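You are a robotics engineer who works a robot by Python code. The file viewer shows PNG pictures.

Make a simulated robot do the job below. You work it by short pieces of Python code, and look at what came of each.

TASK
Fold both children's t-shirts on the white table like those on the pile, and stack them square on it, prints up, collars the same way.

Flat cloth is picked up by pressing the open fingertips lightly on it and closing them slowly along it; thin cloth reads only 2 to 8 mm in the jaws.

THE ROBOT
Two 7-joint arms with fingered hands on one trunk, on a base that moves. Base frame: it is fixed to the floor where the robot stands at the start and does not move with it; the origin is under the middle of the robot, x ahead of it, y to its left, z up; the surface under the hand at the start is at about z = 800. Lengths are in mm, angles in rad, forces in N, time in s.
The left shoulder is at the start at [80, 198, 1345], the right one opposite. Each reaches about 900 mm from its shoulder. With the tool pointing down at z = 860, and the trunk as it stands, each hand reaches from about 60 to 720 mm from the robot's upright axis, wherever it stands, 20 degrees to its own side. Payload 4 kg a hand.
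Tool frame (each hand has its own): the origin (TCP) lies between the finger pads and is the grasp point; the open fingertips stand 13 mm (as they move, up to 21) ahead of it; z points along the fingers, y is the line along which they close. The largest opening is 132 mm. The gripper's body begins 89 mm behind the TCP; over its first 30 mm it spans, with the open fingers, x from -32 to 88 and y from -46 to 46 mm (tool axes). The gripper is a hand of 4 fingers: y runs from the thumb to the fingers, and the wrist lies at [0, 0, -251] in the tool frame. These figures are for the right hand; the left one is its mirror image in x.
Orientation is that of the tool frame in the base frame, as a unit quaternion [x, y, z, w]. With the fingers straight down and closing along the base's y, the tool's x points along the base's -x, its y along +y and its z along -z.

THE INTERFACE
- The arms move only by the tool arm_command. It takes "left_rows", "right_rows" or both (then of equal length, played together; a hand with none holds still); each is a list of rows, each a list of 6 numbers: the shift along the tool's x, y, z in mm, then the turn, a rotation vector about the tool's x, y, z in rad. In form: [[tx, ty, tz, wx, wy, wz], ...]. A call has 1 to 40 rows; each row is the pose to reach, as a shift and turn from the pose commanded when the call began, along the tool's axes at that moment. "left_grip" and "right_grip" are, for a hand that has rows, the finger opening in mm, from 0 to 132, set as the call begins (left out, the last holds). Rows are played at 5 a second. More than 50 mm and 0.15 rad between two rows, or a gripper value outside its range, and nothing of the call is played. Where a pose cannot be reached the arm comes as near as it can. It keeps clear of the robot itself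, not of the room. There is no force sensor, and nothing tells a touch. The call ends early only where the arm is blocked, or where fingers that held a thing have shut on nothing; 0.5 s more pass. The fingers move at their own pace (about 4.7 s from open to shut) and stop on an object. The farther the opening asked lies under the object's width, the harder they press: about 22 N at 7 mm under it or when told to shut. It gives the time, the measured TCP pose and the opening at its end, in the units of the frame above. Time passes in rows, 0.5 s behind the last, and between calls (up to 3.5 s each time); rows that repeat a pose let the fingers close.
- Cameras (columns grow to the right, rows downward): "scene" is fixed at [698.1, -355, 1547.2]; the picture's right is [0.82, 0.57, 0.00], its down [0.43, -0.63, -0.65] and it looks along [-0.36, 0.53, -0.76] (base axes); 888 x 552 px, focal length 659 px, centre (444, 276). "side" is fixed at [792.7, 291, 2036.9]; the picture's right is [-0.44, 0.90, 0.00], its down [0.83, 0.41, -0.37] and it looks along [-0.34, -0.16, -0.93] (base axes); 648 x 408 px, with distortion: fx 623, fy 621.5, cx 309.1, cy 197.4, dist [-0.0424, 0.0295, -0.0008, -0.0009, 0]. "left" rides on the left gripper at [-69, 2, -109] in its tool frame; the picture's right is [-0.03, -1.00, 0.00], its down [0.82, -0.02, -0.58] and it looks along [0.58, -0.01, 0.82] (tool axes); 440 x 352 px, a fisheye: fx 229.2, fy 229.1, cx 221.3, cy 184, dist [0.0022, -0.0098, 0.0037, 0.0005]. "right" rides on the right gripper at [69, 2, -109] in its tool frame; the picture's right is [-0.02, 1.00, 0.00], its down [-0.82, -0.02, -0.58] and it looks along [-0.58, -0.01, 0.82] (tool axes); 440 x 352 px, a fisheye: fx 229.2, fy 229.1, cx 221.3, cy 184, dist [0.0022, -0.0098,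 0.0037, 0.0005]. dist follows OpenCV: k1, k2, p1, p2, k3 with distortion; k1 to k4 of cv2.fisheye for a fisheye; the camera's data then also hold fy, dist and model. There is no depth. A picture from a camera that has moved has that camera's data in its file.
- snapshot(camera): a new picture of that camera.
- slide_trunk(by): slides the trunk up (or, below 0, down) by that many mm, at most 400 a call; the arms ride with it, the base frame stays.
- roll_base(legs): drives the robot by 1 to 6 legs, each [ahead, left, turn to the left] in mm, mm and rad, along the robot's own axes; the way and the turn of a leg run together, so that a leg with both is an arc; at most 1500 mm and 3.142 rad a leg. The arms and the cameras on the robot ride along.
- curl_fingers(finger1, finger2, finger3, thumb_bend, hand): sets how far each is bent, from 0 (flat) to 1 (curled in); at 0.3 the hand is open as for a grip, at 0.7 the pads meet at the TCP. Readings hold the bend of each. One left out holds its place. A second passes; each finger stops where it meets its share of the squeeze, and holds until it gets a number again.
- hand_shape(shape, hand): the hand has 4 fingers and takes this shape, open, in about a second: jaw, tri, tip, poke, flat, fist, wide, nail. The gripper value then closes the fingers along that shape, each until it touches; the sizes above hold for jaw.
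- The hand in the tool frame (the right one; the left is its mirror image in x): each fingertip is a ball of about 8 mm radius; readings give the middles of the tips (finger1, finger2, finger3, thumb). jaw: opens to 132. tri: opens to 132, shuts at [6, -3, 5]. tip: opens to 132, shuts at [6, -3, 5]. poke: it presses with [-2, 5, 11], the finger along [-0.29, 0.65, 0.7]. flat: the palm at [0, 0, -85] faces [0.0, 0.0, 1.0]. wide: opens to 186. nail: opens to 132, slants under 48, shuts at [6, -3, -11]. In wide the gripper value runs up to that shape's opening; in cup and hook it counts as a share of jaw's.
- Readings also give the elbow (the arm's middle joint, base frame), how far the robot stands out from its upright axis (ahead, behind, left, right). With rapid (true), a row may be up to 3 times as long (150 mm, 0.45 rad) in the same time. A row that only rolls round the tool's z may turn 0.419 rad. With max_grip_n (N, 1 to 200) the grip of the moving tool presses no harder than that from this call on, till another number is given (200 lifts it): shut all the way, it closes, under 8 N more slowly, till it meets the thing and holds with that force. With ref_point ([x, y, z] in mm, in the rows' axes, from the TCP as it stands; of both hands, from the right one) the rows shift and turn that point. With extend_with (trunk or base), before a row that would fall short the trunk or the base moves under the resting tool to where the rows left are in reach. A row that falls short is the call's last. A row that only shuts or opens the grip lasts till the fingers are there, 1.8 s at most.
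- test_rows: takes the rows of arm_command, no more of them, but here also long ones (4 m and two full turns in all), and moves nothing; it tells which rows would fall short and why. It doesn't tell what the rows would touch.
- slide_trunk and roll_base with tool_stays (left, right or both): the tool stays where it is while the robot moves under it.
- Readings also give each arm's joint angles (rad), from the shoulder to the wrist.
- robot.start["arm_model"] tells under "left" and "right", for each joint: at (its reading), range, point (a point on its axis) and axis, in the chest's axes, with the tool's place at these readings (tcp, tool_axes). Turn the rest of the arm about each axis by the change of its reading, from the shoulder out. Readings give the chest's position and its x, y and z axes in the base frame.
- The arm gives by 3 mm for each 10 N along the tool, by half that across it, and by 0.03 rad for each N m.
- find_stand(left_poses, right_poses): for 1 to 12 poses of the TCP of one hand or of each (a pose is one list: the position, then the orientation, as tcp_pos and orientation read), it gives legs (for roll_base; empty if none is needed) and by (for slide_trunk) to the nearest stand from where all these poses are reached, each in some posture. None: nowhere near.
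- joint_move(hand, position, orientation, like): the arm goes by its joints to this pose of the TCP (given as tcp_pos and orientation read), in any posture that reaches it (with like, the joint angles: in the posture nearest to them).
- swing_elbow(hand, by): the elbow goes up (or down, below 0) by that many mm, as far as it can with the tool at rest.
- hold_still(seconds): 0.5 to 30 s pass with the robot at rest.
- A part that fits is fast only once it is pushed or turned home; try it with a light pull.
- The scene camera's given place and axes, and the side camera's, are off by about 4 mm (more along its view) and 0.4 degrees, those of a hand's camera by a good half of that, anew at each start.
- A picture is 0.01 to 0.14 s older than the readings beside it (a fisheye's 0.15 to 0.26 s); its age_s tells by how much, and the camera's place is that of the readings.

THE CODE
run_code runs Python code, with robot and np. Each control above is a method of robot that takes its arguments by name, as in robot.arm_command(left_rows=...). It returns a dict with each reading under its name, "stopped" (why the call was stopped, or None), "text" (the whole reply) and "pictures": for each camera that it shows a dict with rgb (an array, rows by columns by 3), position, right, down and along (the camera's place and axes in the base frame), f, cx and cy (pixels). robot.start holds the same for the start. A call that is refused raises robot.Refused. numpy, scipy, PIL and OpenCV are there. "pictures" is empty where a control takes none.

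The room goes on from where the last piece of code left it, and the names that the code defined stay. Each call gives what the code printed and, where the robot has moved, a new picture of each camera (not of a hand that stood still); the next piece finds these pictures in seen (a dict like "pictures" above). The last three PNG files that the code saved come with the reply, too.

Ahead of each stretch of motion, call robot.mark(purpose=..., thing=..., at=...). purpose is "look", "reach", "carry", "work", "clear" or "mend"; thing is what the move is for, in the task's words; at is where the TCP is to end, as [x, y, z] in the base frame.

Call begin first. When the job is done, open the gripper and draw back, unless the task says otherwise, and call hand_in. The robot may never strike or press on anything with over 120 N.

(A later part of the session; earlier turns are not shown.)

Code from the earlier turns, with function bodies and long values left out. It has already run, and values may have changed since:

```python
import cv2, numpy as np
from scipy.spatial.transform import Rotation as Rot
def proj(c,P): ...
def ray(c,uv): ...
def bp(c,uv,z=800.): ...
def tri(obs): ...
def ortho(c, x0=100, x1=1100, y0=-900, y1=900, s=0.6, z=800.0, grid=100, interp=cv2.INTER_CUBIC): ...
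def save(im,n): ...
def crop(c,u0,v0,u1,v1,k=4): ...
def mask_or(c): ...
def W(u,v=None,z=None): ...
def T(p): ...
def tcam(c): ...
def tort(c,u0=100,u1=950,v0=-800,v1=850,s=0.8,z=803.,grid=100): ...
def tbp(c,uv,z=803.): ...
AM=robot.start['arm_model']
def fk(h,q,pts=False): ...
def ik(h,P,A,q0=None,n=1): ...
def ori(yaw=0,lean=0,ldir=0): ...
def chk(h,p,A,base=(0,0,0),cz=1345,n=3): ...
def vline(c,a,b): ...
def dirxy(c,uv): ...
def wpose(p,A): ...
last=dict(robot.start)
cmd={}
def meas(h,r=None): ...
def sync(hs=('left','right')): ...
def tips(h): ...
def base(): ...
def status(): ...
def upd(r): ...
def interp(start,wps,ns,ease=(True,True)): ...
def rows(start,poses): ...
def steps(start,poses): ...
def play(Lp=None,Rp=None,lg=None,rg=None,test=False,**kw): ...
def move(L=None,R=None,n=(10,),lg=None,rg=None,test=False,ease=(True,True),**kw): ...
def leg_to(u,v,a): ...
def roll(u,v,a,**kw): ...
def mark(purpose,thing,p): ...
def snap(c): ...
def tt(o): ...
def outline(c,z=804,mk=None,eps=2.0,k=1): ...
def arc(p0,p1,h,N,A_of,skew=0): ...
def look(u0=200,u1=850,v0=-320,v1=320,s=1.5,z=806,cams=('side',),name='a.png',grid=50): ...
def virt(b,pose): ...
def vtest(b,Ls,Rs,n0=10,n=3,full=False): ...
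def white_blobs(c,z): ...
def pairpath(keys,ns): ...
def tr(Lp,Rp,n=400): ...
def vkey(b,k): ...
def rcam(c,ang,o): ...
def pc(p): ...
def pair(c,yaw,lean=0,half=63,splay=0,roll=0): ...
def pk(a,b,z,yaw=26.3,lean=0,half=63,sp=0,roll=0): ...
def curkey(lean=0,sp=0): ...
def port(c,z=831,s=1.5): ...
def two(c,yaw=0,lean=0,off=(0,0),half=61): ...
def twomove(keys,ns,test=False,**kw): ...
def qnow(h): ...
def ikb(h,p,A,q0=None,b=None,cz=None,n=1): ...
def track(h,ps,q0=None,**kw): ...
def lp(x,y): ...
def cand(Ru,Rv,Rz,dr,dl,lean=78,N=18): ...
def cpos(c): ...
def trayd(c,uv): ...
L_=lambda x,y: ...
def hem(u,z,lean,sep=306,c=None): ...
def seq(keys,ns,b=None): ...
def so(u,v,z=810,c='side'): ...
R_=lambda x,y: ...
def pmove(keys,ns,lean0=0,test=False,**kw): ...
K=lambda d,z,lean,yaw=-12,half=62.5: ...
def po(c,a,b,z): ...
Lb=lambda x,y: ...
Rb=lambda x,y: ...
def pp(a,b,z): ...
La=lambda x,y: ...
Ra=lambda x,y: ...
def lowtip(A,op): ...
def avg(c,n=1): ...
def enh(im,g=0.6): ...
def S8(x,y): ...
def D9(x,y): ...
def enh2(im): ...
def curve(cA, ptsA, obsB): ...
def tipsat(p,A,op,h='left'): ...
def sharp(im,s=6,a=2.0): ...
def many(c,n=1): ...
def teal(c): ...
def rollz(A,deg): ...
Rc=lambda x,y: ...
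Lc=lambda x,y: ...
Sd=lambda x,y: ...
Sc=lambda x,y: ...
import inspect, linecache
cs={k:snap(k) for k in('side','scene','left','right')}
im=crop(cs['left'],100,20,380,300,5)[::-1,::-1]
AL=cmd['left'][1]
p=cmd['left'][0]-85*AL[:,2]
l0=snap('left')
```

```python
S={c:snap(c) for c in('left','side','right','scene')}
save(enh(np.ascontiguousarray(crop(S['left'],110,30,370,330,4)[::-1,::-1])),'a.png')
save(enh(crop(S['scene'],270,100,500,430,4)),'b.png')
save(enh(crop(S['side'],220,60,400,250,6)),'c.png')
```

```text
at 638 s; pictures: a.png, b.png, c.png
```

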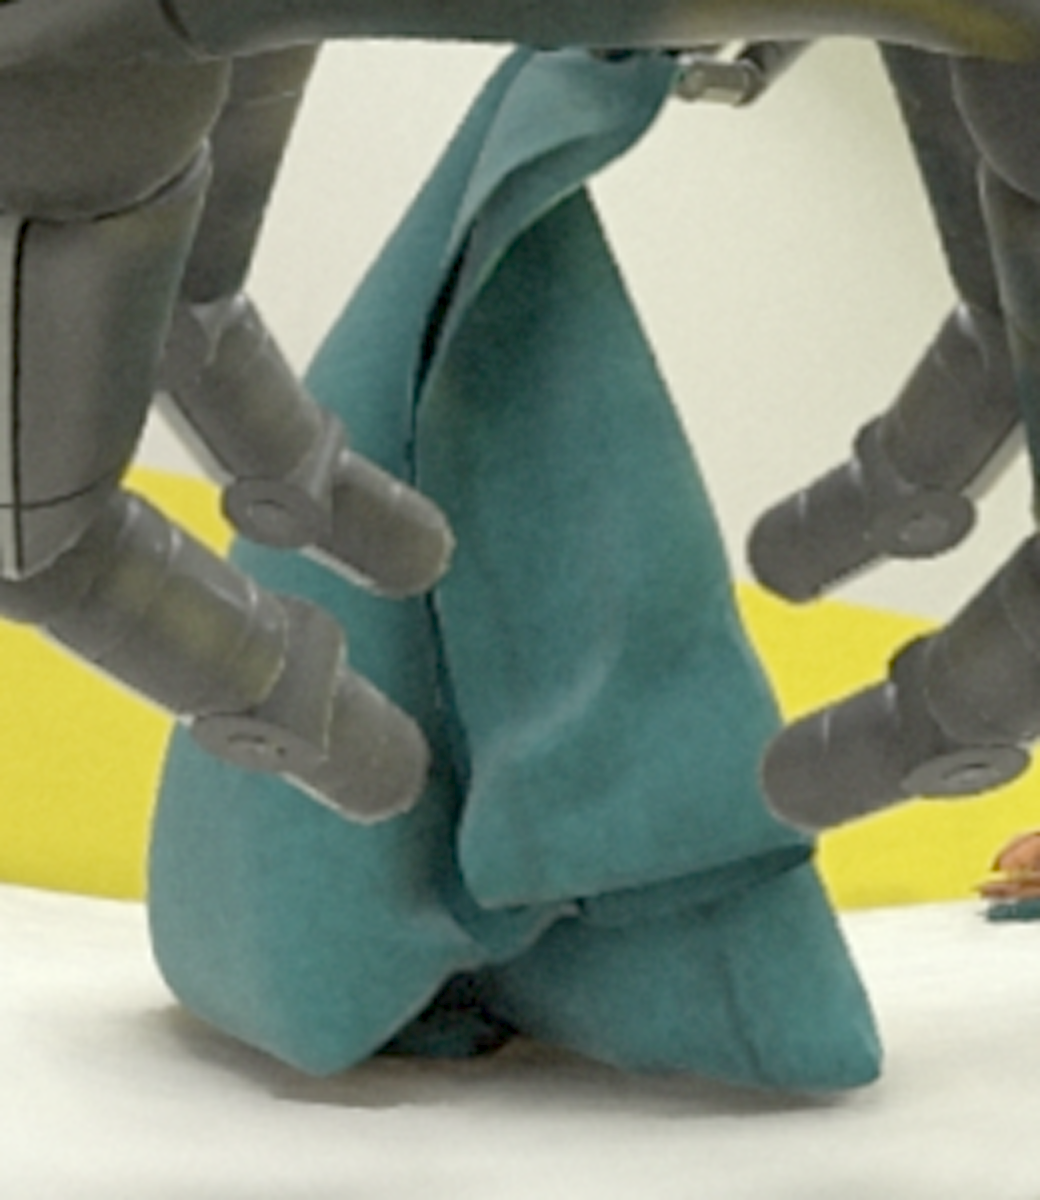

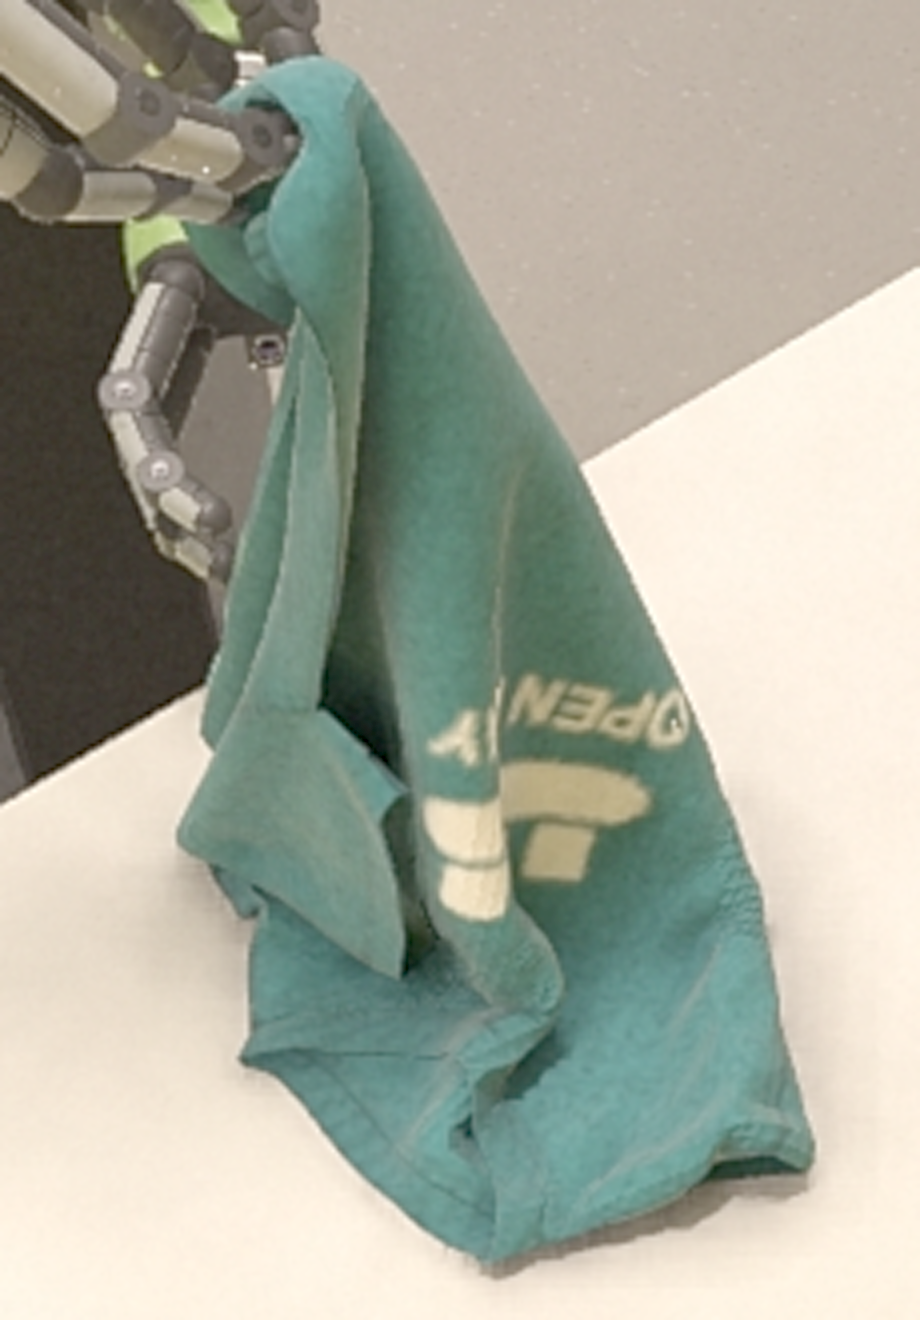

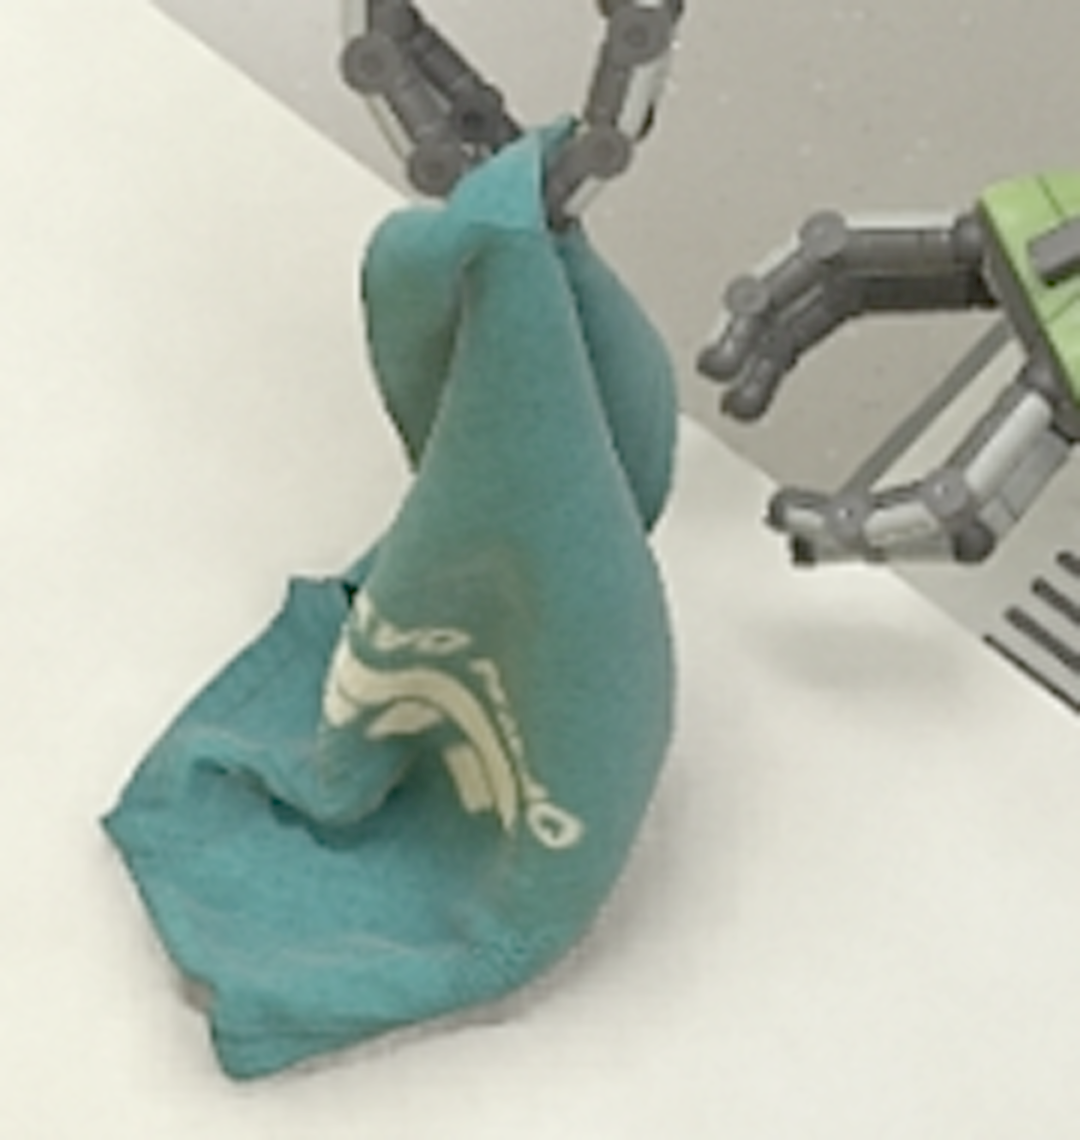

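```python
Lc=lambda x,y:(S['left'],(370-(x+.5)/4-.5,330-(y+.5)/4-.5)); Sd=lambda x,y:(S['side'],(220+(x+.5)/6-.5,60+(y+.5)/6-.5)); Sc=lambda x,y:(S['scene'],(270+(x+.5)/4-.5,100+(y+.5)/4-.5))
print('pleat tip',tt([Lc(815,845),Sc(208,745)]),'right lobe tip',tt([Lc(880,1070),Sc(182,845)]),tt([Lc(880,1070),Sc(240,912)]))
# draw left-camera rays of hem-edge points on the side picture
im=enh(crop(S['side'],260,60,380,190,9)).copy()
cL=cpos(S['left'])
for k,pt in enumerate([(520,70),(470,200),(425,300),(412,400),(412,470),(440,680),(462,860),(600,170),(660,100),(815,845),(155,900)]):
    d=trayd(*Lc(*pt))
    P=[cL+d*s for s in np.arange(120,420,4)]
    uv=(proj(S['side'],np.array([W(p) for p in P]))-[260,60]+.5)*9
    cv2.polylines(im,[uv.astype(np.int32)],False,(255,0,0),1)
    for p,q in list(zip(P,uv))[::8]:
        cv2.circle(im,tuple(int(x) for x in q),2,(255,255,0),-1); cv2.putText(im,'%d:%d'%(k,p[2]),tuple(int(x) for x in q),0,.35,(0,0,255),1)
save(im,'a.png')
```

```text
pleat tip (array([224.2,  77.7, 855. ]), [array([ 4.5, -1.3]), array([-2.9, -0.5])]) right lobe tip (array([216.8,  63.6, 803.5]), [array([ 3.9, -1.1]), array([-2.5, -0.4])]) (array([239.6,  57.1, 796. ]), [array([15.6, -3.8]), array([-11. ,  -1.8])])
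at 638 s; pictures: a.png
```

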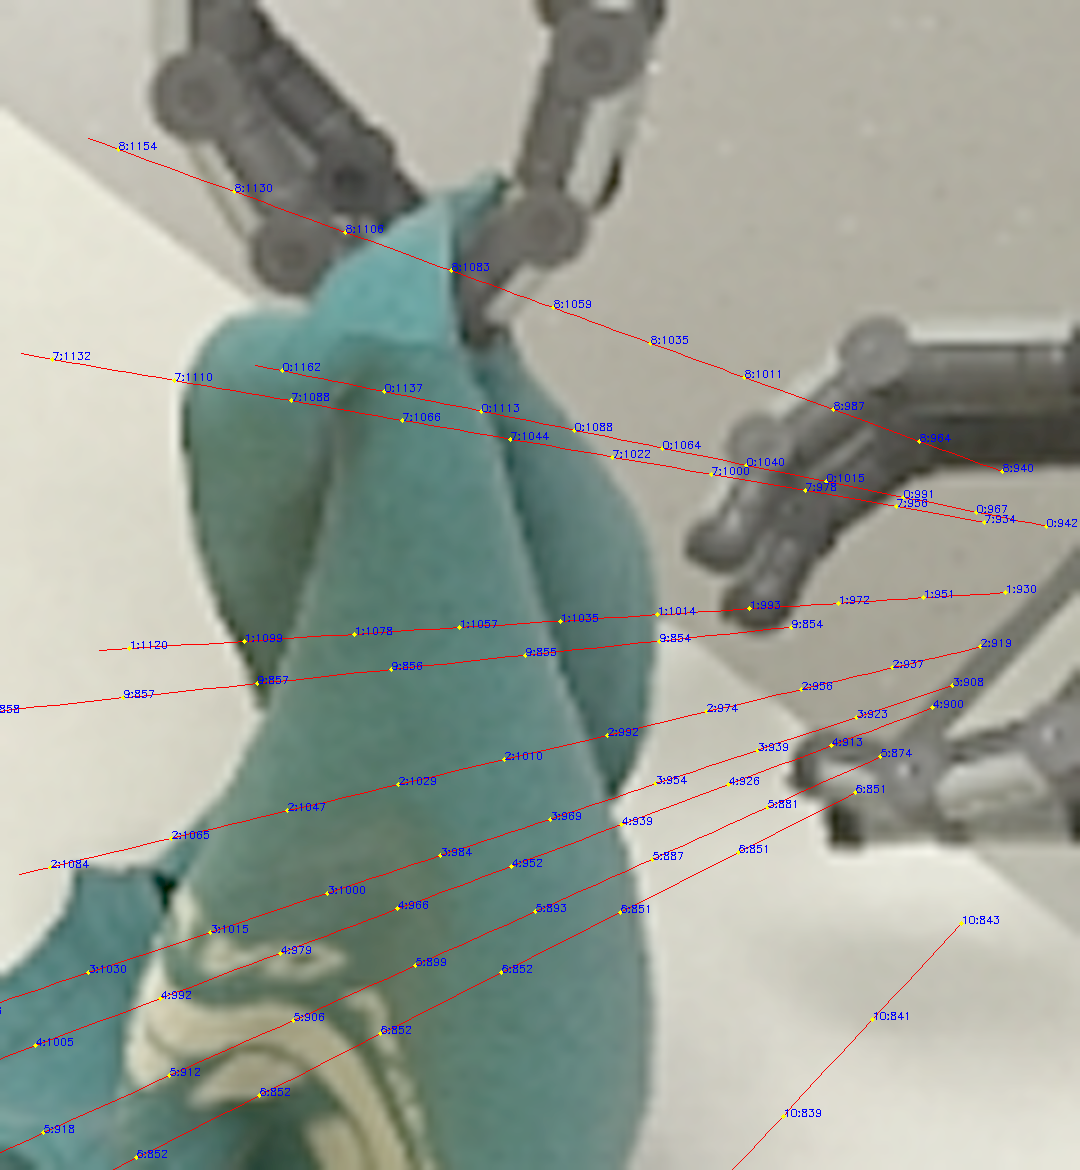

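```python
R1=[((280,135,1230),ori(-68,46,35)),((290,190,1305),ori(-92,48,8))]
L1=[((185,270,930),ori(52,55,-28)),((280,425,1010),ori(30,15,-40))]
ns=(8,9)
Rp=interp(cmd['right'],R1,ns); Lp=interp(cmd['left'],L1,ns)
print(tr(Lp,Rp),steps(cmd['left'],Lp),steps(cmd['right'],Rp))
for h,ps in(('left',Lp),('right',Rp)):
    o=track(h,ps); print(h,round(max(x[0] for x in o),1),o[7][1].round(2),o[-1][1].round(2),(fk(h,o[-1][1],True)[2]+[base()[0],base()[1],1404]).round()[3:6].tolist())
```

```text
left hand would fall short: row 9, 10, 11, 12, 13, 14, 15, 16, 17 (row 9: joint 5 at its end (1 is at the shoulder); short by 10.0 mm and 0.035 rad (np.float64(28.76525136393787), 0.11563387026787332) (np.float64(18.027698871993973), 0.06284733517954591)
left 17.1 [-0.61 -0.91  0.35  2.03  2.78  0.61  1.49] [ 0.12 -0.14  0.44  1.95  2.06  2.86 -0.77] [[-28.0, 438.0, 1088.0], [69.0, 450.0, 1122.0], [229.0, 468.0, 1253.0]]
right 0.0 [ 0.02 -0.24  0.87  2.18  2.35  2.86  0.28] [-0.59 -0.3   1.34  1.82  1.54  2.8   0.64] [[6.0, 99.0, 1190.0], [57.0, 133.0, 1274.0], [105.0, 165.0, 1473.0]]
at 638 s; pictures: scene, right, side
```

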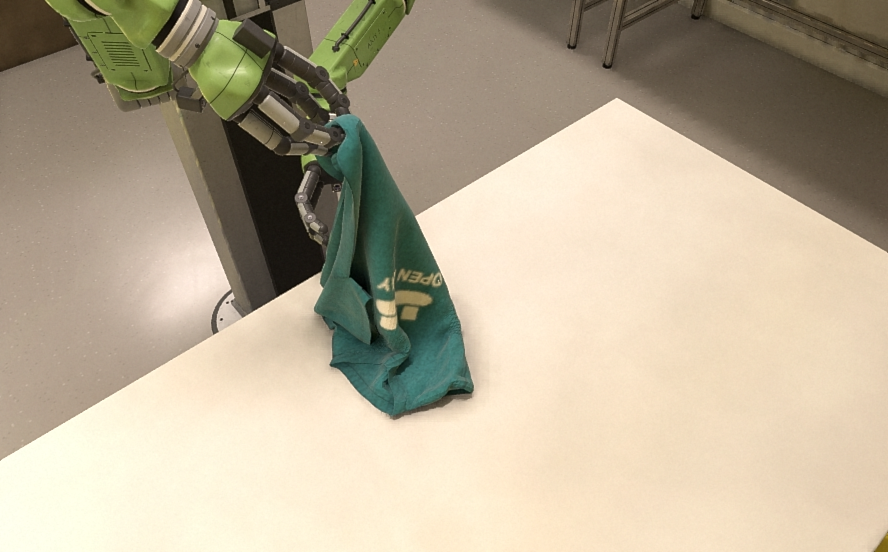

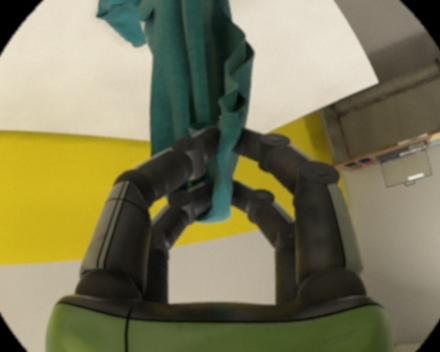

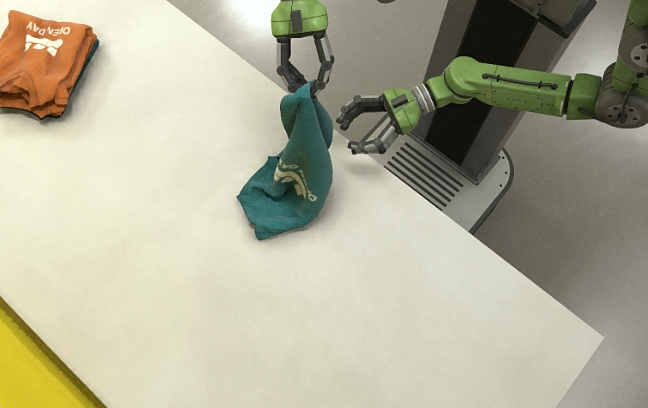

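```python
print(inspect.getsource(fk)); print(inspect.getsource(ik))
print([np.round(j['range'],2).tolist() for j in robot.start['arm_model']['left']['joints']] if 'joints' in robot.start['arm_model']['left'] else robot.start['arm_model']['left'].keys())
status()
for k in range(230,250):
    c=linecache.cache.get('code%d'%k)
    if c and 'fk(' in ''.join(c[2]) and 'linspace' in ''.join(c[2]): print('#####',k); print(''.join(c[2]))
```

```text
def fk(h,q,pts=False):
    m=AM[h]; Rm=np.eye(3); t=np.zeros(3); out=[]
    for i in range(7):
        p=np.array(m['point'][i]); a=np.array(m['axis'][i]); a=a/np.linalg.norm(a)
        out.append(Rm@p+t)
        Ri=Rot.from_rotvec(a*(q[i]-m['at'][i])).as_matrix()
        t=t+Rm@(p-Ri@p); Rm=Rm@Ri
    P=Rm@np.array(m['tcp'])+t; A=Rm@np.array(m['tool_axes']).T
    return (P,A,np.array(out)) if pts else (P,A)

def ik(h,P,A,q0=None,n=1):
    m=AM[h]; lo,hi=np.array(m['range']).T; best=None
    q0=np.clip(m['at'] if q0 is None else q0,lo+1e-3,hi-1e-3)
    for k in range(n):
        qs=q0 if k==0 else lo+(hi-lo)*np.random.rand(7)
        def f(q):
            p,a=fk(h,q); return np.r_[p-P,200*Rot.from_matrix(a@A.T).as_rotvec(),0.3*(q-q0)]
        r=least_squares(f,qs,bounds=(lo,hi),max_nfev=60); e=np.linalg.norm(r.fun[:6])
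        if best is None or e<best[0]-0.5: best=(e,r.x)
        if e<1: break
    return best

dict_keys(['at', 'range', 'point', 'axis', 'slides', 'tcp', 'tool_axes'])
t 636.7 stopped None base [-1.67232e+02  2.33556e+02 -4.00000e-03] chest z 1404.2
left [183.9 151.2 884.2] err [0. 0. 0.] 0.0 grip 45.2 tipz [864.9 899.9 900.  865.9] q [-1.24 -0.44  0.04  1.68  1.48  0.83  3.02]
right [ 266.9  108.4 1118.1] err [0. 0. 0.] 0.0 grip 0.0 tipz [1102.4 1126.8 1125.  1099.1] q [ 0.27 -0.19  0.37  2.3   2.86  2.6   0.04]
at 638 s; pictures: none, as the robot has not moved
```

```python
print(np.round(AM['left']['range'],2).tolist())
def fkw(h,q):
    b=base(); Rb=Rot.from_euler('z',b[2]).as_matrix(); P,A=fk(h,q)
    return Rb@P+[b[0],b[1],last['chest position'][2]],Rb@A
q0=qnow('left'); print(fkw('left',q0)[0].round(1))
e,qg=ikb('left',(290,400,1020),ori(30,20,-40),q0=np.array([0.12,-0.14,0.44,1.95,1.6,2.7,-0.5])); print(e,qg.round(2))
for s in np.linspace(0,1,11):
    p,A=fkw('left',q0+(qg-q0)*s); print(round(s,1),p.round(),A[:,2].round(2),A[:,0].round(2))
```

```text
[[-1.87, 1.87], [-1.15, 2.16], [-0.45, 1.66], [0.03, 2.57], [-2.86, 2.86], [-2.86, 2.86], [-3.0, 3.0]]
[181.8 148.3 886.9]
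0.0008915175948702292 [ 0.08 -0.09  0.32  2.05  2.24  2.73 -0.58]
0.0 [182. 148. 887.] [ 0.84 -0.45 -0.3 ] [ 0.26 -0.14  0.96]
0.1 [237. 196. 908.] [ 0.93 -0.2  -0.31] [ 0.26 -0.25  0.93]
0.2 [274. 251. 919.] [ 0.93  0.04 -0.37] [ 0.36 -0.35  0.86]
0.3 [293. 304. 924.] [ 0.85  0.24 -0.47] [ 0.53 -0.41  0.75]
0.4 [298. 348. 924.] [ 0.72  0.37 -0.58] [ 0.69 -0.42  0.59]
0.5 [294. 379. 924.] [ 0.57  0.42 -0.7 ] [ 0.81 -0.42  0.41]
0.6 [288. 398. 927.] [ 0.43  0.38 -0.82] [ 0.86 -0.45  0.25]
0.7 [283. 406. 936.] [ 0.32  0.28 -0.9 ] [ 0.84 -0.52  0.14]
0.8 [282. 406. 954.] [ 0.26  0.13 -0.96] [ 0.77 -0.63  0.12]
0.9 [285. 403. 982.] [ 0.24 -0.04 -0.97] [ 0.64 -0.74  0.19]
1.0 [ 290.  400. 1020.] [ 0.26 -0.22 -0.94] [ 0.46 -0.83  0.32]
at 638 s; pictures: none, as the robot has not moved
```

```python
N=18
ss=np.linspace(0,1,N+1)[1:]; ss=0.5*(ss+(3*ss**2-2*ss**3))
d0=cmd['left'][0]-fkw('left',q0)[0]
Lp=[]
for s in ss:
    p,A=fkw('left',q0+(qg-q0)*s); k=np.sin(np.pi*s**0.55)
    Lp.append((p+d0*(1-s)+k*np.array([-60,15,35]),A))
Rp=interp(cmd['right'],R1,(8,10))
t_=tr(Lp,Rp); print(t_,steps(cmd['left'],Lp)); print([p.round().tolist() for p,_ in Lp[::3]])
if t_.startswith('every row'):
    mark('mend','teal t-shirt, lift it to lay its other hem corner on top',R1[-1][0])
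    play(Lp,Rp,lg=30); status()
```

```text
every row is in reach (np.float64(35.8566908778128), 0.15819565069646419)
[[176.0, 172.0, 908.0], [212.0, 253.0, 947.0], [240.0, 349.0, 957.0], [246.0, 406.0, 951.0], [258.0, 413.0, 961.0], [279.0, 404.0, 996.0]]
Traceback (most recent call last):
  File "code253", line 12, in <module>
    play(Lp,Rp,lg=30); status()
    ~~~~^^^^^^^^^^^^^
  File "code10", line 52, in play
    r=upd(robot.arm_command(**a,**kw))
          ~~~~~~~~~~~~~~~~~^^^^^^^^^^
Refused: row 5 steps farther than a row can; nothing moved
at 638 s; pictures: scene, side
```

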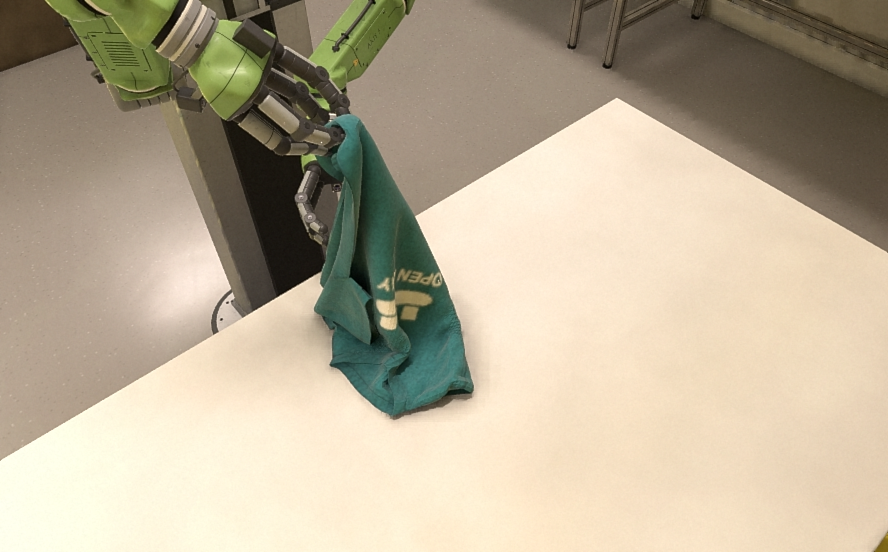

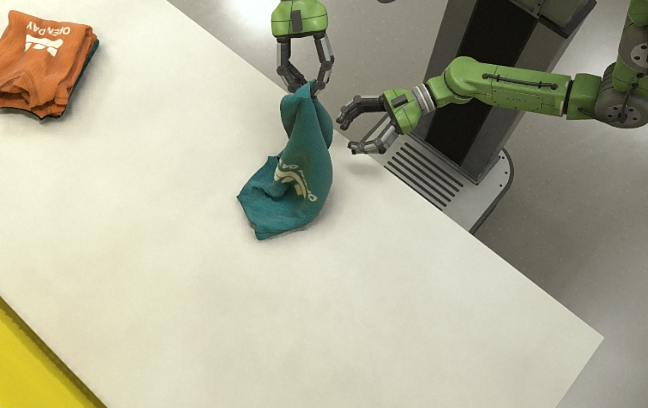

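```python
N=21
ss=np.linspace(0,1,N+1)[1:]; ss=0.5*(ss+(3*ss**2-2*ss**3))
Lp=[]
for s in ss:
    p,A=fkw('left',q0+(qg-q0)*s); k=np.sin(np.pi*s**0.55)
    Lp.append((p+d0*(1-s)+k*np.array([-60,15,35]),A))
Rp=interp(cmd['right'],R1,(9,12))
t_=tr(Lp,Rp); print(t_,steps(cmd['left'],Lp))
if t_.startswith('every row'):
    mark('mend','teal t-shirt, lift it to lay its other hem corner on top',R1[-1][0])
    play(Lp,Rp,lg=30); status()
```

```text
every row is in reach (np.float64(30.68373085871325), 0.13580878800768356)
t 643.2 stopped None base [-1.67232e+02  2.33556e+02 -4.00000e-03] chest z 1408.0
left [ 286.9  402.7 1021.3] err [-3.1  2.7  1.3] 0.003 grip 29.0 tipz [1008.2 1019.2 1024.9 1013.8] q [ 0.08 -0.36  0.76  1.78  2.43  2.48 -0.4 ]
right [ 285.4  193.3 1307.2] err [-4.6  3.3  2.2] 0.005 grip 0.0 tipz [1290.7 1317.9 1315.5 1287.7] q [-0.6  -0.33  1.35  1.84  1.52  2.8   0.64]
at 643 s; pictures: scene, right, left, side
```

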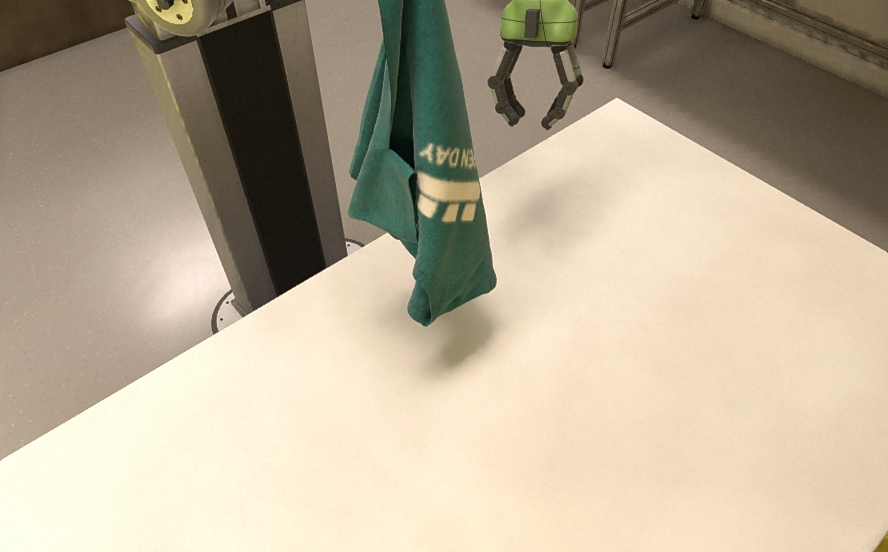

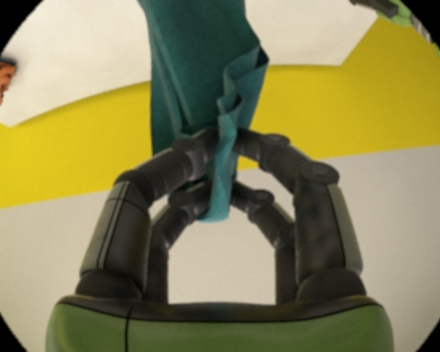

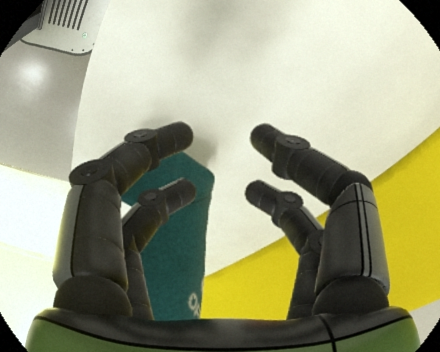

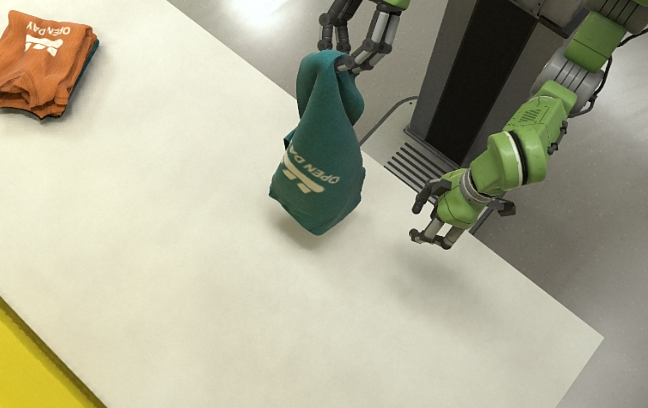

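```python
S={c:snap(c) for c in('left','side','right','scene')}
save(enh(np.hstack([crop(S['left'],0,0,440,352,2)[::-1,::-1],crop(S['right'],0,0,440,352,2)[::-1,::-1]])),'a.png')
save(enh(crop(S['scene'],300,0,600,380,3)),'b.png')
save(enh(crop(S['side'],240,20,420,260,5)),'c.png')
```

```text
at 644 s; pictures: a.png, b.png, c.png
```

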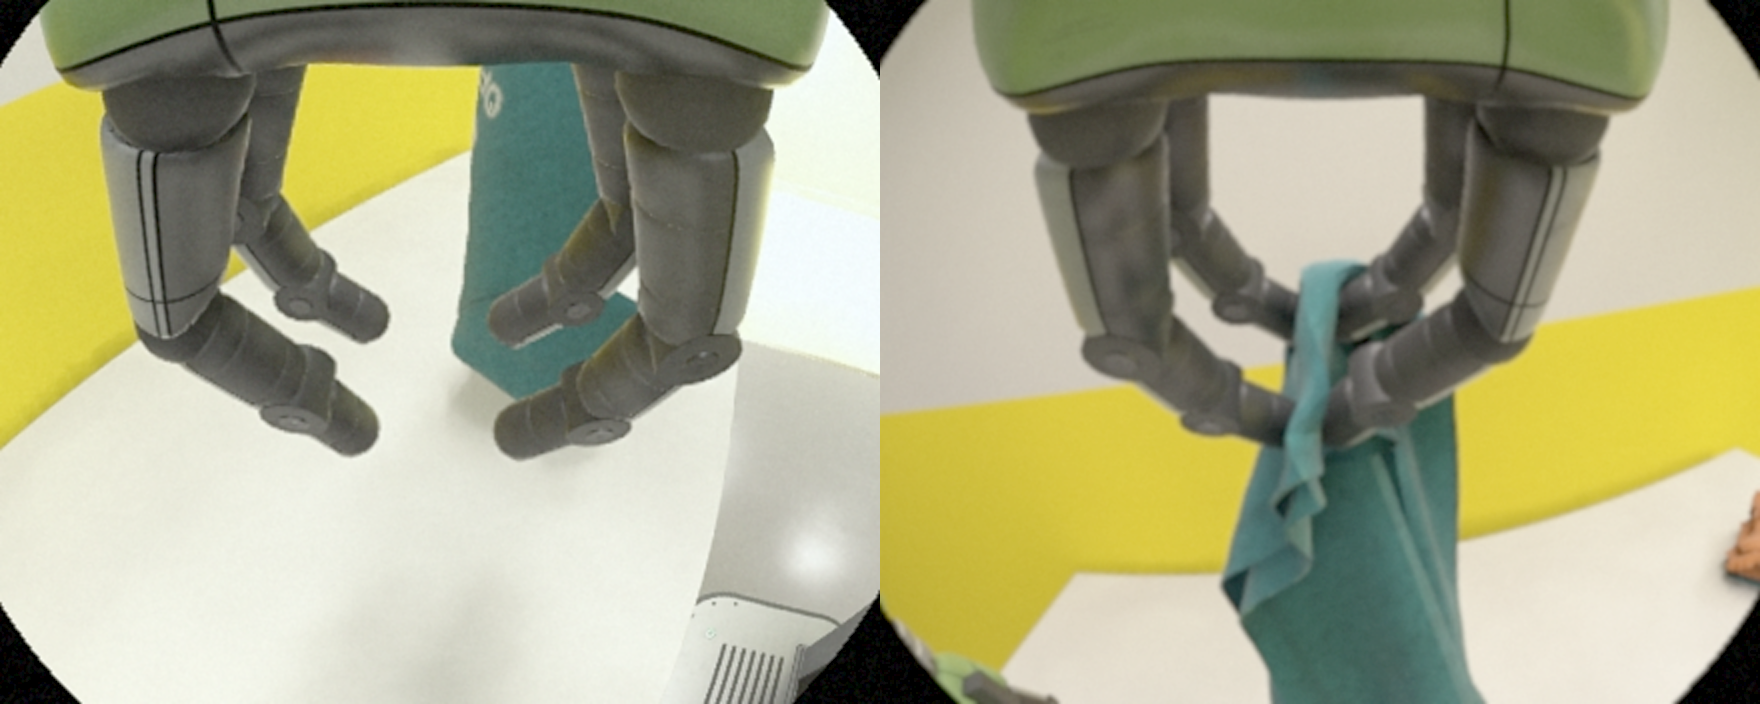

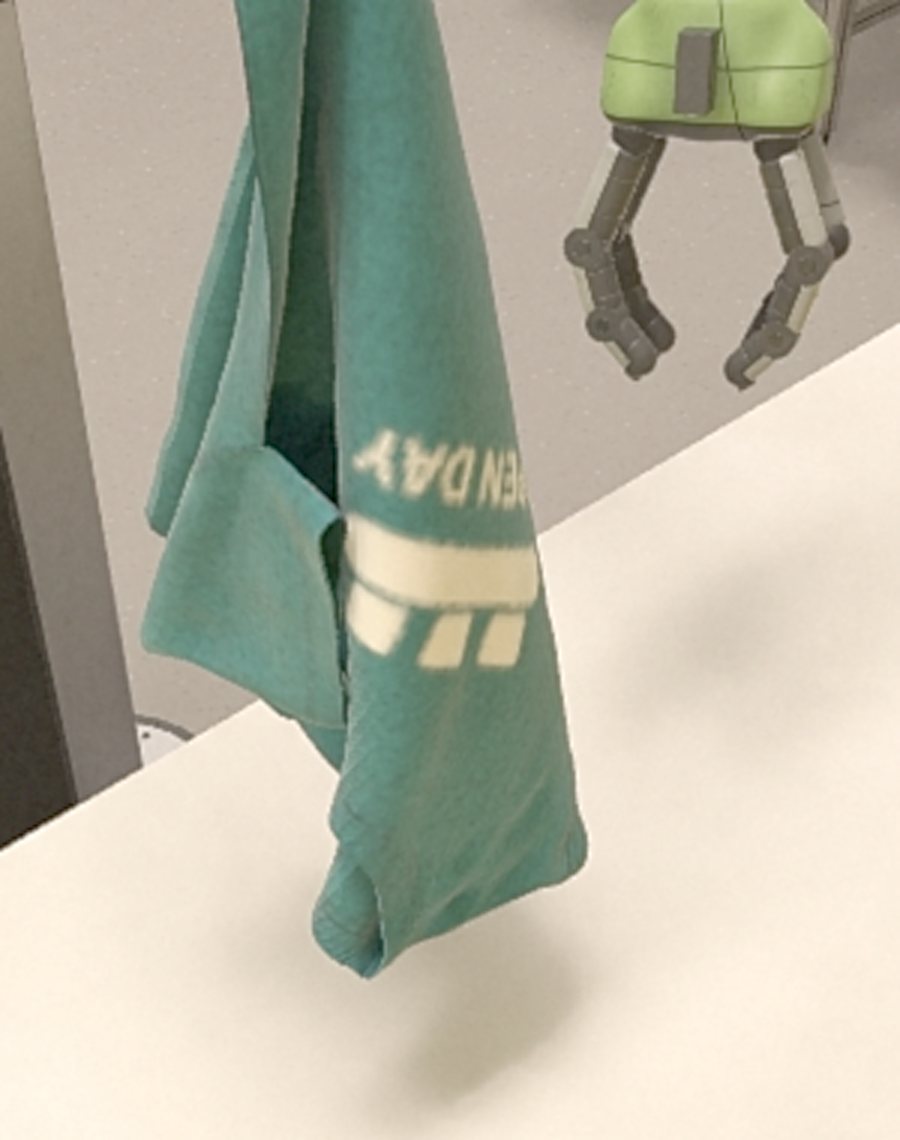

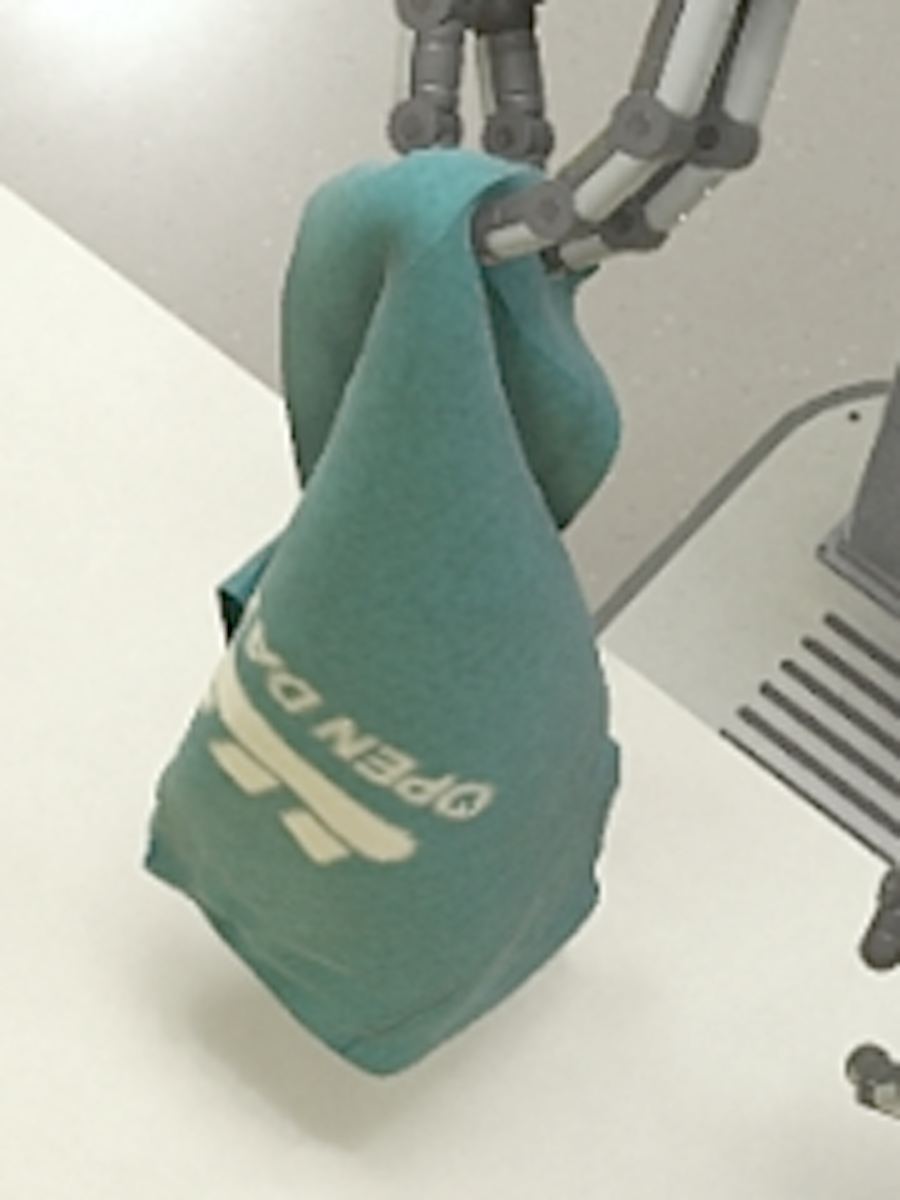

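```python
Sc=lambda x,y:(S['scene'],(300+(x+.5)/3-.5,(y+.5)/3-.5)); Sd=lambda x,y:(S['side'],(240+(x+.5)/5-.5,20+(y+.5)/5-.5))
Lc=lambda x,y:(S['left'],(440-(x+.5)/2-.5,352-(y+.5)/2-.5)); Rc=lambda x,y:(S['right'],(440-(x-880+.5)/2-.5,352-(y+.5)/2-.5))
print('pleat',tbp(*Sc(155,530),1042).round(),'Ylobe',tbp(*Sc(145,645),990).round())
print('low',tt([Sc(585,865),Sd(385,1072),Lc(455,350)]),tt([Sc(370,975),Sd(148,865)]))
print('pleat edge',[curve(S['scene'],[Sc(250,125),Sc(200,300),Sc(170,430),Sc(148,515)],Rc(*p)) for p in((1420,600),(1460,690))])
print('hem',tt([Sd(620,420),Rc(1225,590)]))
print(cmd['right'][0])
```

```text
pleat [[ 259.  132. 1042.]] Ylobe [[261. 119. 990.]]
low (array([389.9, 242. , 875.3]), [array([-3.2, -1.4]), array([-0.3,  1.7]), array([0.9, 0.1])]) (array([393.1, 121.1, 904.5]), [array([-1.7, -1.2]), array([-0.4,  1.2])])
pleat edge [[array([ 291.,  168., 1211.])], [array([ 281.,  154., 1161.])]]
hem (array([ 281.1,  234.3, 1234.1]), [array([-0.6, -0.2]), array([ 1.3, -0.5])])
[ 290.  190. 1305.]
at 644 s; pictures: none, as the robot has not moved
```

```python
def pend(keys,L=0.31):
    K=np.array([[290,1305]]+keys,float)/1000; t=np.arange(0,0.2*len(keys)+0.6,0.005)
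    X=np.array([np.interp(t,0.2*np.arange(len(K)),K[:,i]) for i in(0,1)]).T
    from scipy.ndimage import gaussian_filter1d as gf
    X=gf(X,0.08/0.005,axis=0,mode='nearest'); Aa=np.gradient(np.gradient(X,t,axis=0),t,axis=0)
    th=w=0; out=[]
    for i in range(len(t)):
        w+=0.005*(-(9.81+Aa[i,1])/L*np.sin(th)-Aa[i,0]/L*np.cos(th)-0.8*w); th+=0.005*w
        if i%20==0: out.append((round(t[i],1),int(X[i,0]*1000),int(X[i,1]*1000),round(np.degrees(th)),int(1000*X[i,0]+470*np.sin(th+.2)),int(1000*X[i,1]-470*np.cos(th+.2))))
    return out
keys=[[255,1303],[215,1298],[205,1288],[265,1250],[355,1180],[450,1100],[530,1020],[585,960],[605,930]]
for o in pend(keys)[:16]: print(o)
Rp=[(np.array([u,190-(u-205)*0.17*(k>2),z],float),ori(-92-0.6*k,48+0.6*k,8-1.5*k)) for k,(u,z) in enumerate(keys)]
print(tr([cmd['left']]*len(Rp),Rp),steps(cmd['right'],Rp))
o=track('right',Rp); print([x[1].round(2).tolist() for x in o])
```

```text
(np.float64(0.0), 284, 1304, 0, 377, 844)
(np.float64(0.1), 271, 1303, 1, 370, 844)
(np.float64(0.2), 254, 1302, 2, 363, 845)
(np.float64(0.3), 235, 1300, 3, 350, 844)
(np.float64(0.4), 219, 1297, 2, 329, 840)
(np.float64(0.5), 212, 1292, -1, 300, 830)
(np.float64(0.6), 216, 1283, -5, 269, 816)
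(np.float64(0.7), 237, 1267, -11, 244, 797)
(np.float64(0.8), 269, 1244, -15, 242, 775)
(np.float64(0.9), 310, 1214, -16, 273, 745)
(np.float64(1.0), 355, 1178, -13, 340, 708)
(np.float64(1.1), 402, 1139, -7, 436, 671)
(np.float64(1.2), 447, 1100, 1, 546, 640)
(np.float64(1.3), 489, 1060, 8, 649, 618)
(np.float64(1.4), 525, 1023, 14, 727, 598)
(np.float64(1.5), 556, 991, 16, 771, 573)
every row is in reach (np.float64(125.24305369959644), 0.023261248743604065)
[[-0.68, -0.46, 1.41, 1.91, 1.44, 2.82, 0.65], [-0.85, -0.63, 1.45, 2.01, 1.28, 2.82, 0.71], [-0.93, -0.64, 1.39, 2.06, 1.23, 2.79, 0.76], [-0.69, -0.38, 1.02, 2.13, 1.59, 2.58, 0.88], [-0.46, -0.2, 0.67, 2.07, 2.11, 2.09, 1.21], [-0.32, -0.02, 0.44, 1.81, 2.41, 1.63, 1.42], [-0.24, 0.19, 0.25, 1.48, 2.57, 1.23, 1.59], [-0.21, 0.41, 0.09, 1.16, 2.62, 0.91, 1.75], [-0.2, 0.53, -0.0, 0.97, 2.58, 0.74, 1.89]]
at 644 s; pictures: scene, side
```

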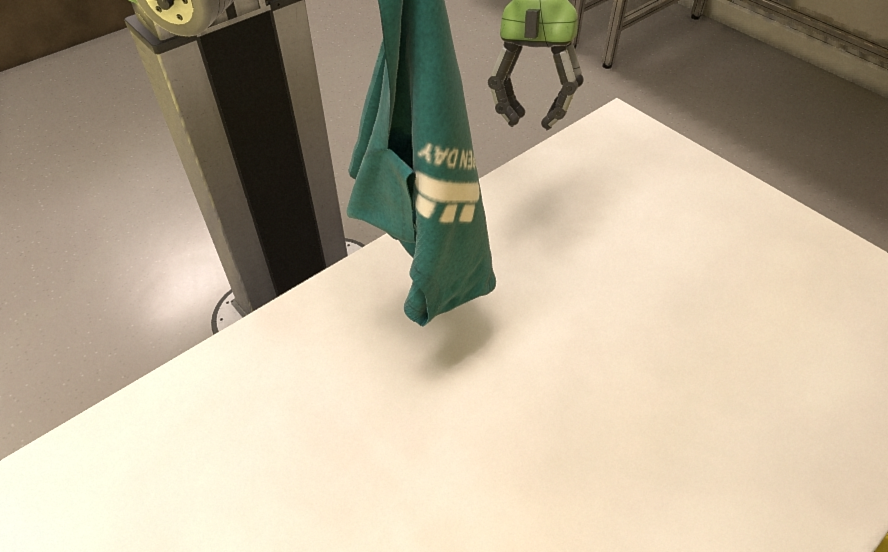

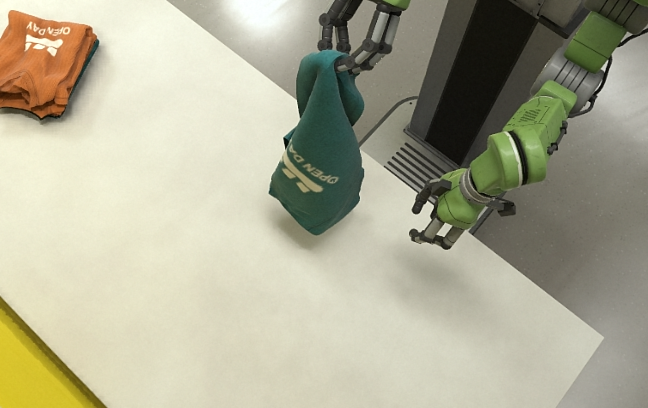

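```python
keys=[[255,1304],[215,1304],[205,1300],[265,1272],[350,1205],[435,1120],[505,1035],[552,970],[570,942],[572,938]]
leans=[47,45,43,40,36,32,28,26,25,25]
Rp=[(np.array([u,190-(u-205)*0.17*(k>2),z],float),ori(-92-0.5*k,leans[k],8-1.2*k)) for k,(u,z) in enumerate(keys)]
t_=tr([cmd['left']]*len(Rp),Rp); print(t_,steps(cmd['right'],Rp))
o=track('right',Rp); print([x[1].round(2).tolist() for x in o])
if t_.startswith('every row'):
    mark('mend','teal t-shirt, lay it with its other hem corner on top',Rp[-1][0])
    play(None,Rp,rapid=True); status()
```

```text
right hand would fall short: row 3 (row 3: joint 3, 6 at its end (1 is at the shoulder); short by 8.0 mm and 0.035 rad (np.float64(121.07354170090177), 0.0711210048758615)
[[-0.68, -0.48, 1.45, 1.87, 1.44, 2.84, 0.64], [-0.81, -0.73, 1.64, 1.87, 1.31, 2.86, 0.69], [-0.85, -0.79, 1.66, 1.88, 1.28, 2.86, 0.72], [-0.6, -0.53, 1.52, 1.73, 1.49, 2.85, 0.66], [-0.4, -0.19, 1.1, 1.67, 1.86, 2.6, 0.82], [-0.28, 0.06, 0.76, 1.5, 2.23, 2.21, 1.08], [-0.21, 0.3, 0.5, 1.22, 2.46, 1.86, 1.26], [-0.18, 0.54, 0.28, 0.94, 2.6, 1.56, 1.39], [-0.17, 0.68, 0.16, 0.78, 2.65, 1.4, 1.46], [-0.18, 0.7, 0.14, 0.75, 2.65, 1.38, 1.49]]
at 644 s; pictures: scene, side
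```

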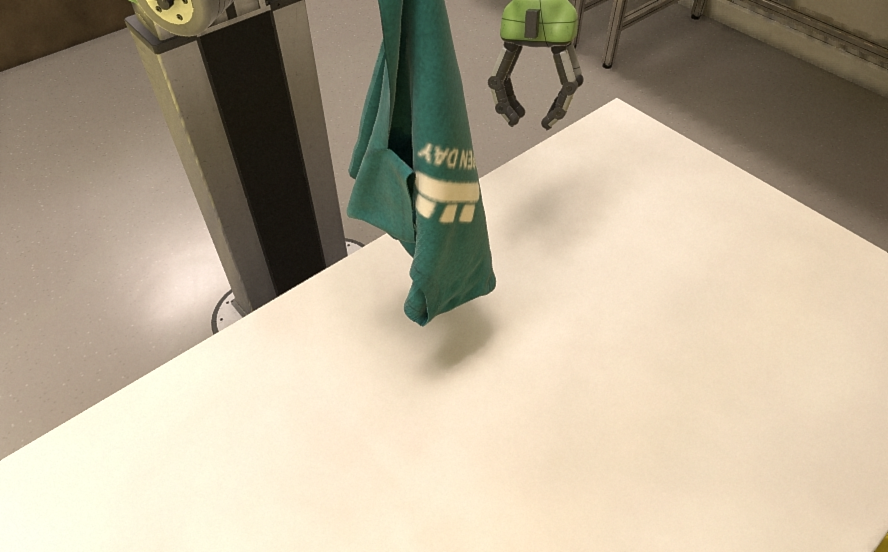

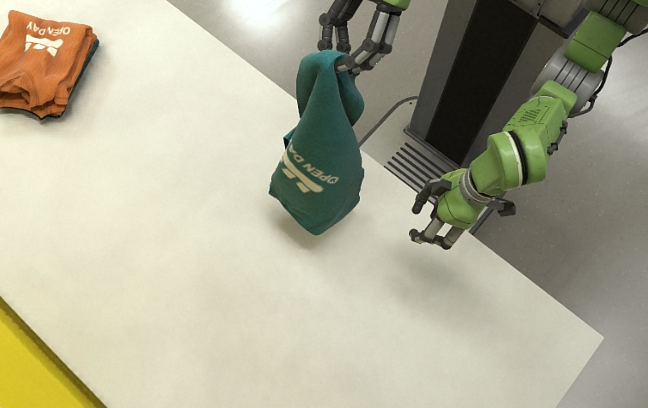

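```python
leans=[49,50,50,47,43,39,36,34,33,33]
keys[-3:]=[[560,965],[582,932],[585,927]]
Rp=[(np.array([u,190-(u-205)*0.17*(k>2),z],float),ori(-92-0.5*k,leans[k],8-1.2*k)) for k,(u,z) in enumerate(keys)]
t_=tr([cmd['left']]*len(Rp),Rp); print(t_,steps(cmd['right'],Rp))
if t_.startswith('every row'):
    mark('mend','teal t-shirt, lay it with its other hem corner on top',Rp[-1][0])
    play(None,Rp,rapid=True); status()
```

```text
every row is in reach (np.float64(121.07354170090177), 0.0714115416363195)
t 646.1 stopped None base [-1.67329e+02  2.33530e+02 -4.00000e-03] chest z 1404.8
left [ 286.4  402.6 1021.4] err [-3.6  2.6  1.4] 0.004 grip 29.0 tipz [1008.2 1019.3 1025.1 1013.9] q [ 0.08 -0.36  0.77  1.79  2.42  2.5  -0.41]
right [581.4 127.3 930.9] err [-3.6  1.9  3.9] 0.007 grip 0.0 tipz [915.5 936.4 935.5 914.4] q [-0.18  0.6   0.13  0.89  2.66  1.23  1.55]
at 646 s; pictures: scene, right, side
```

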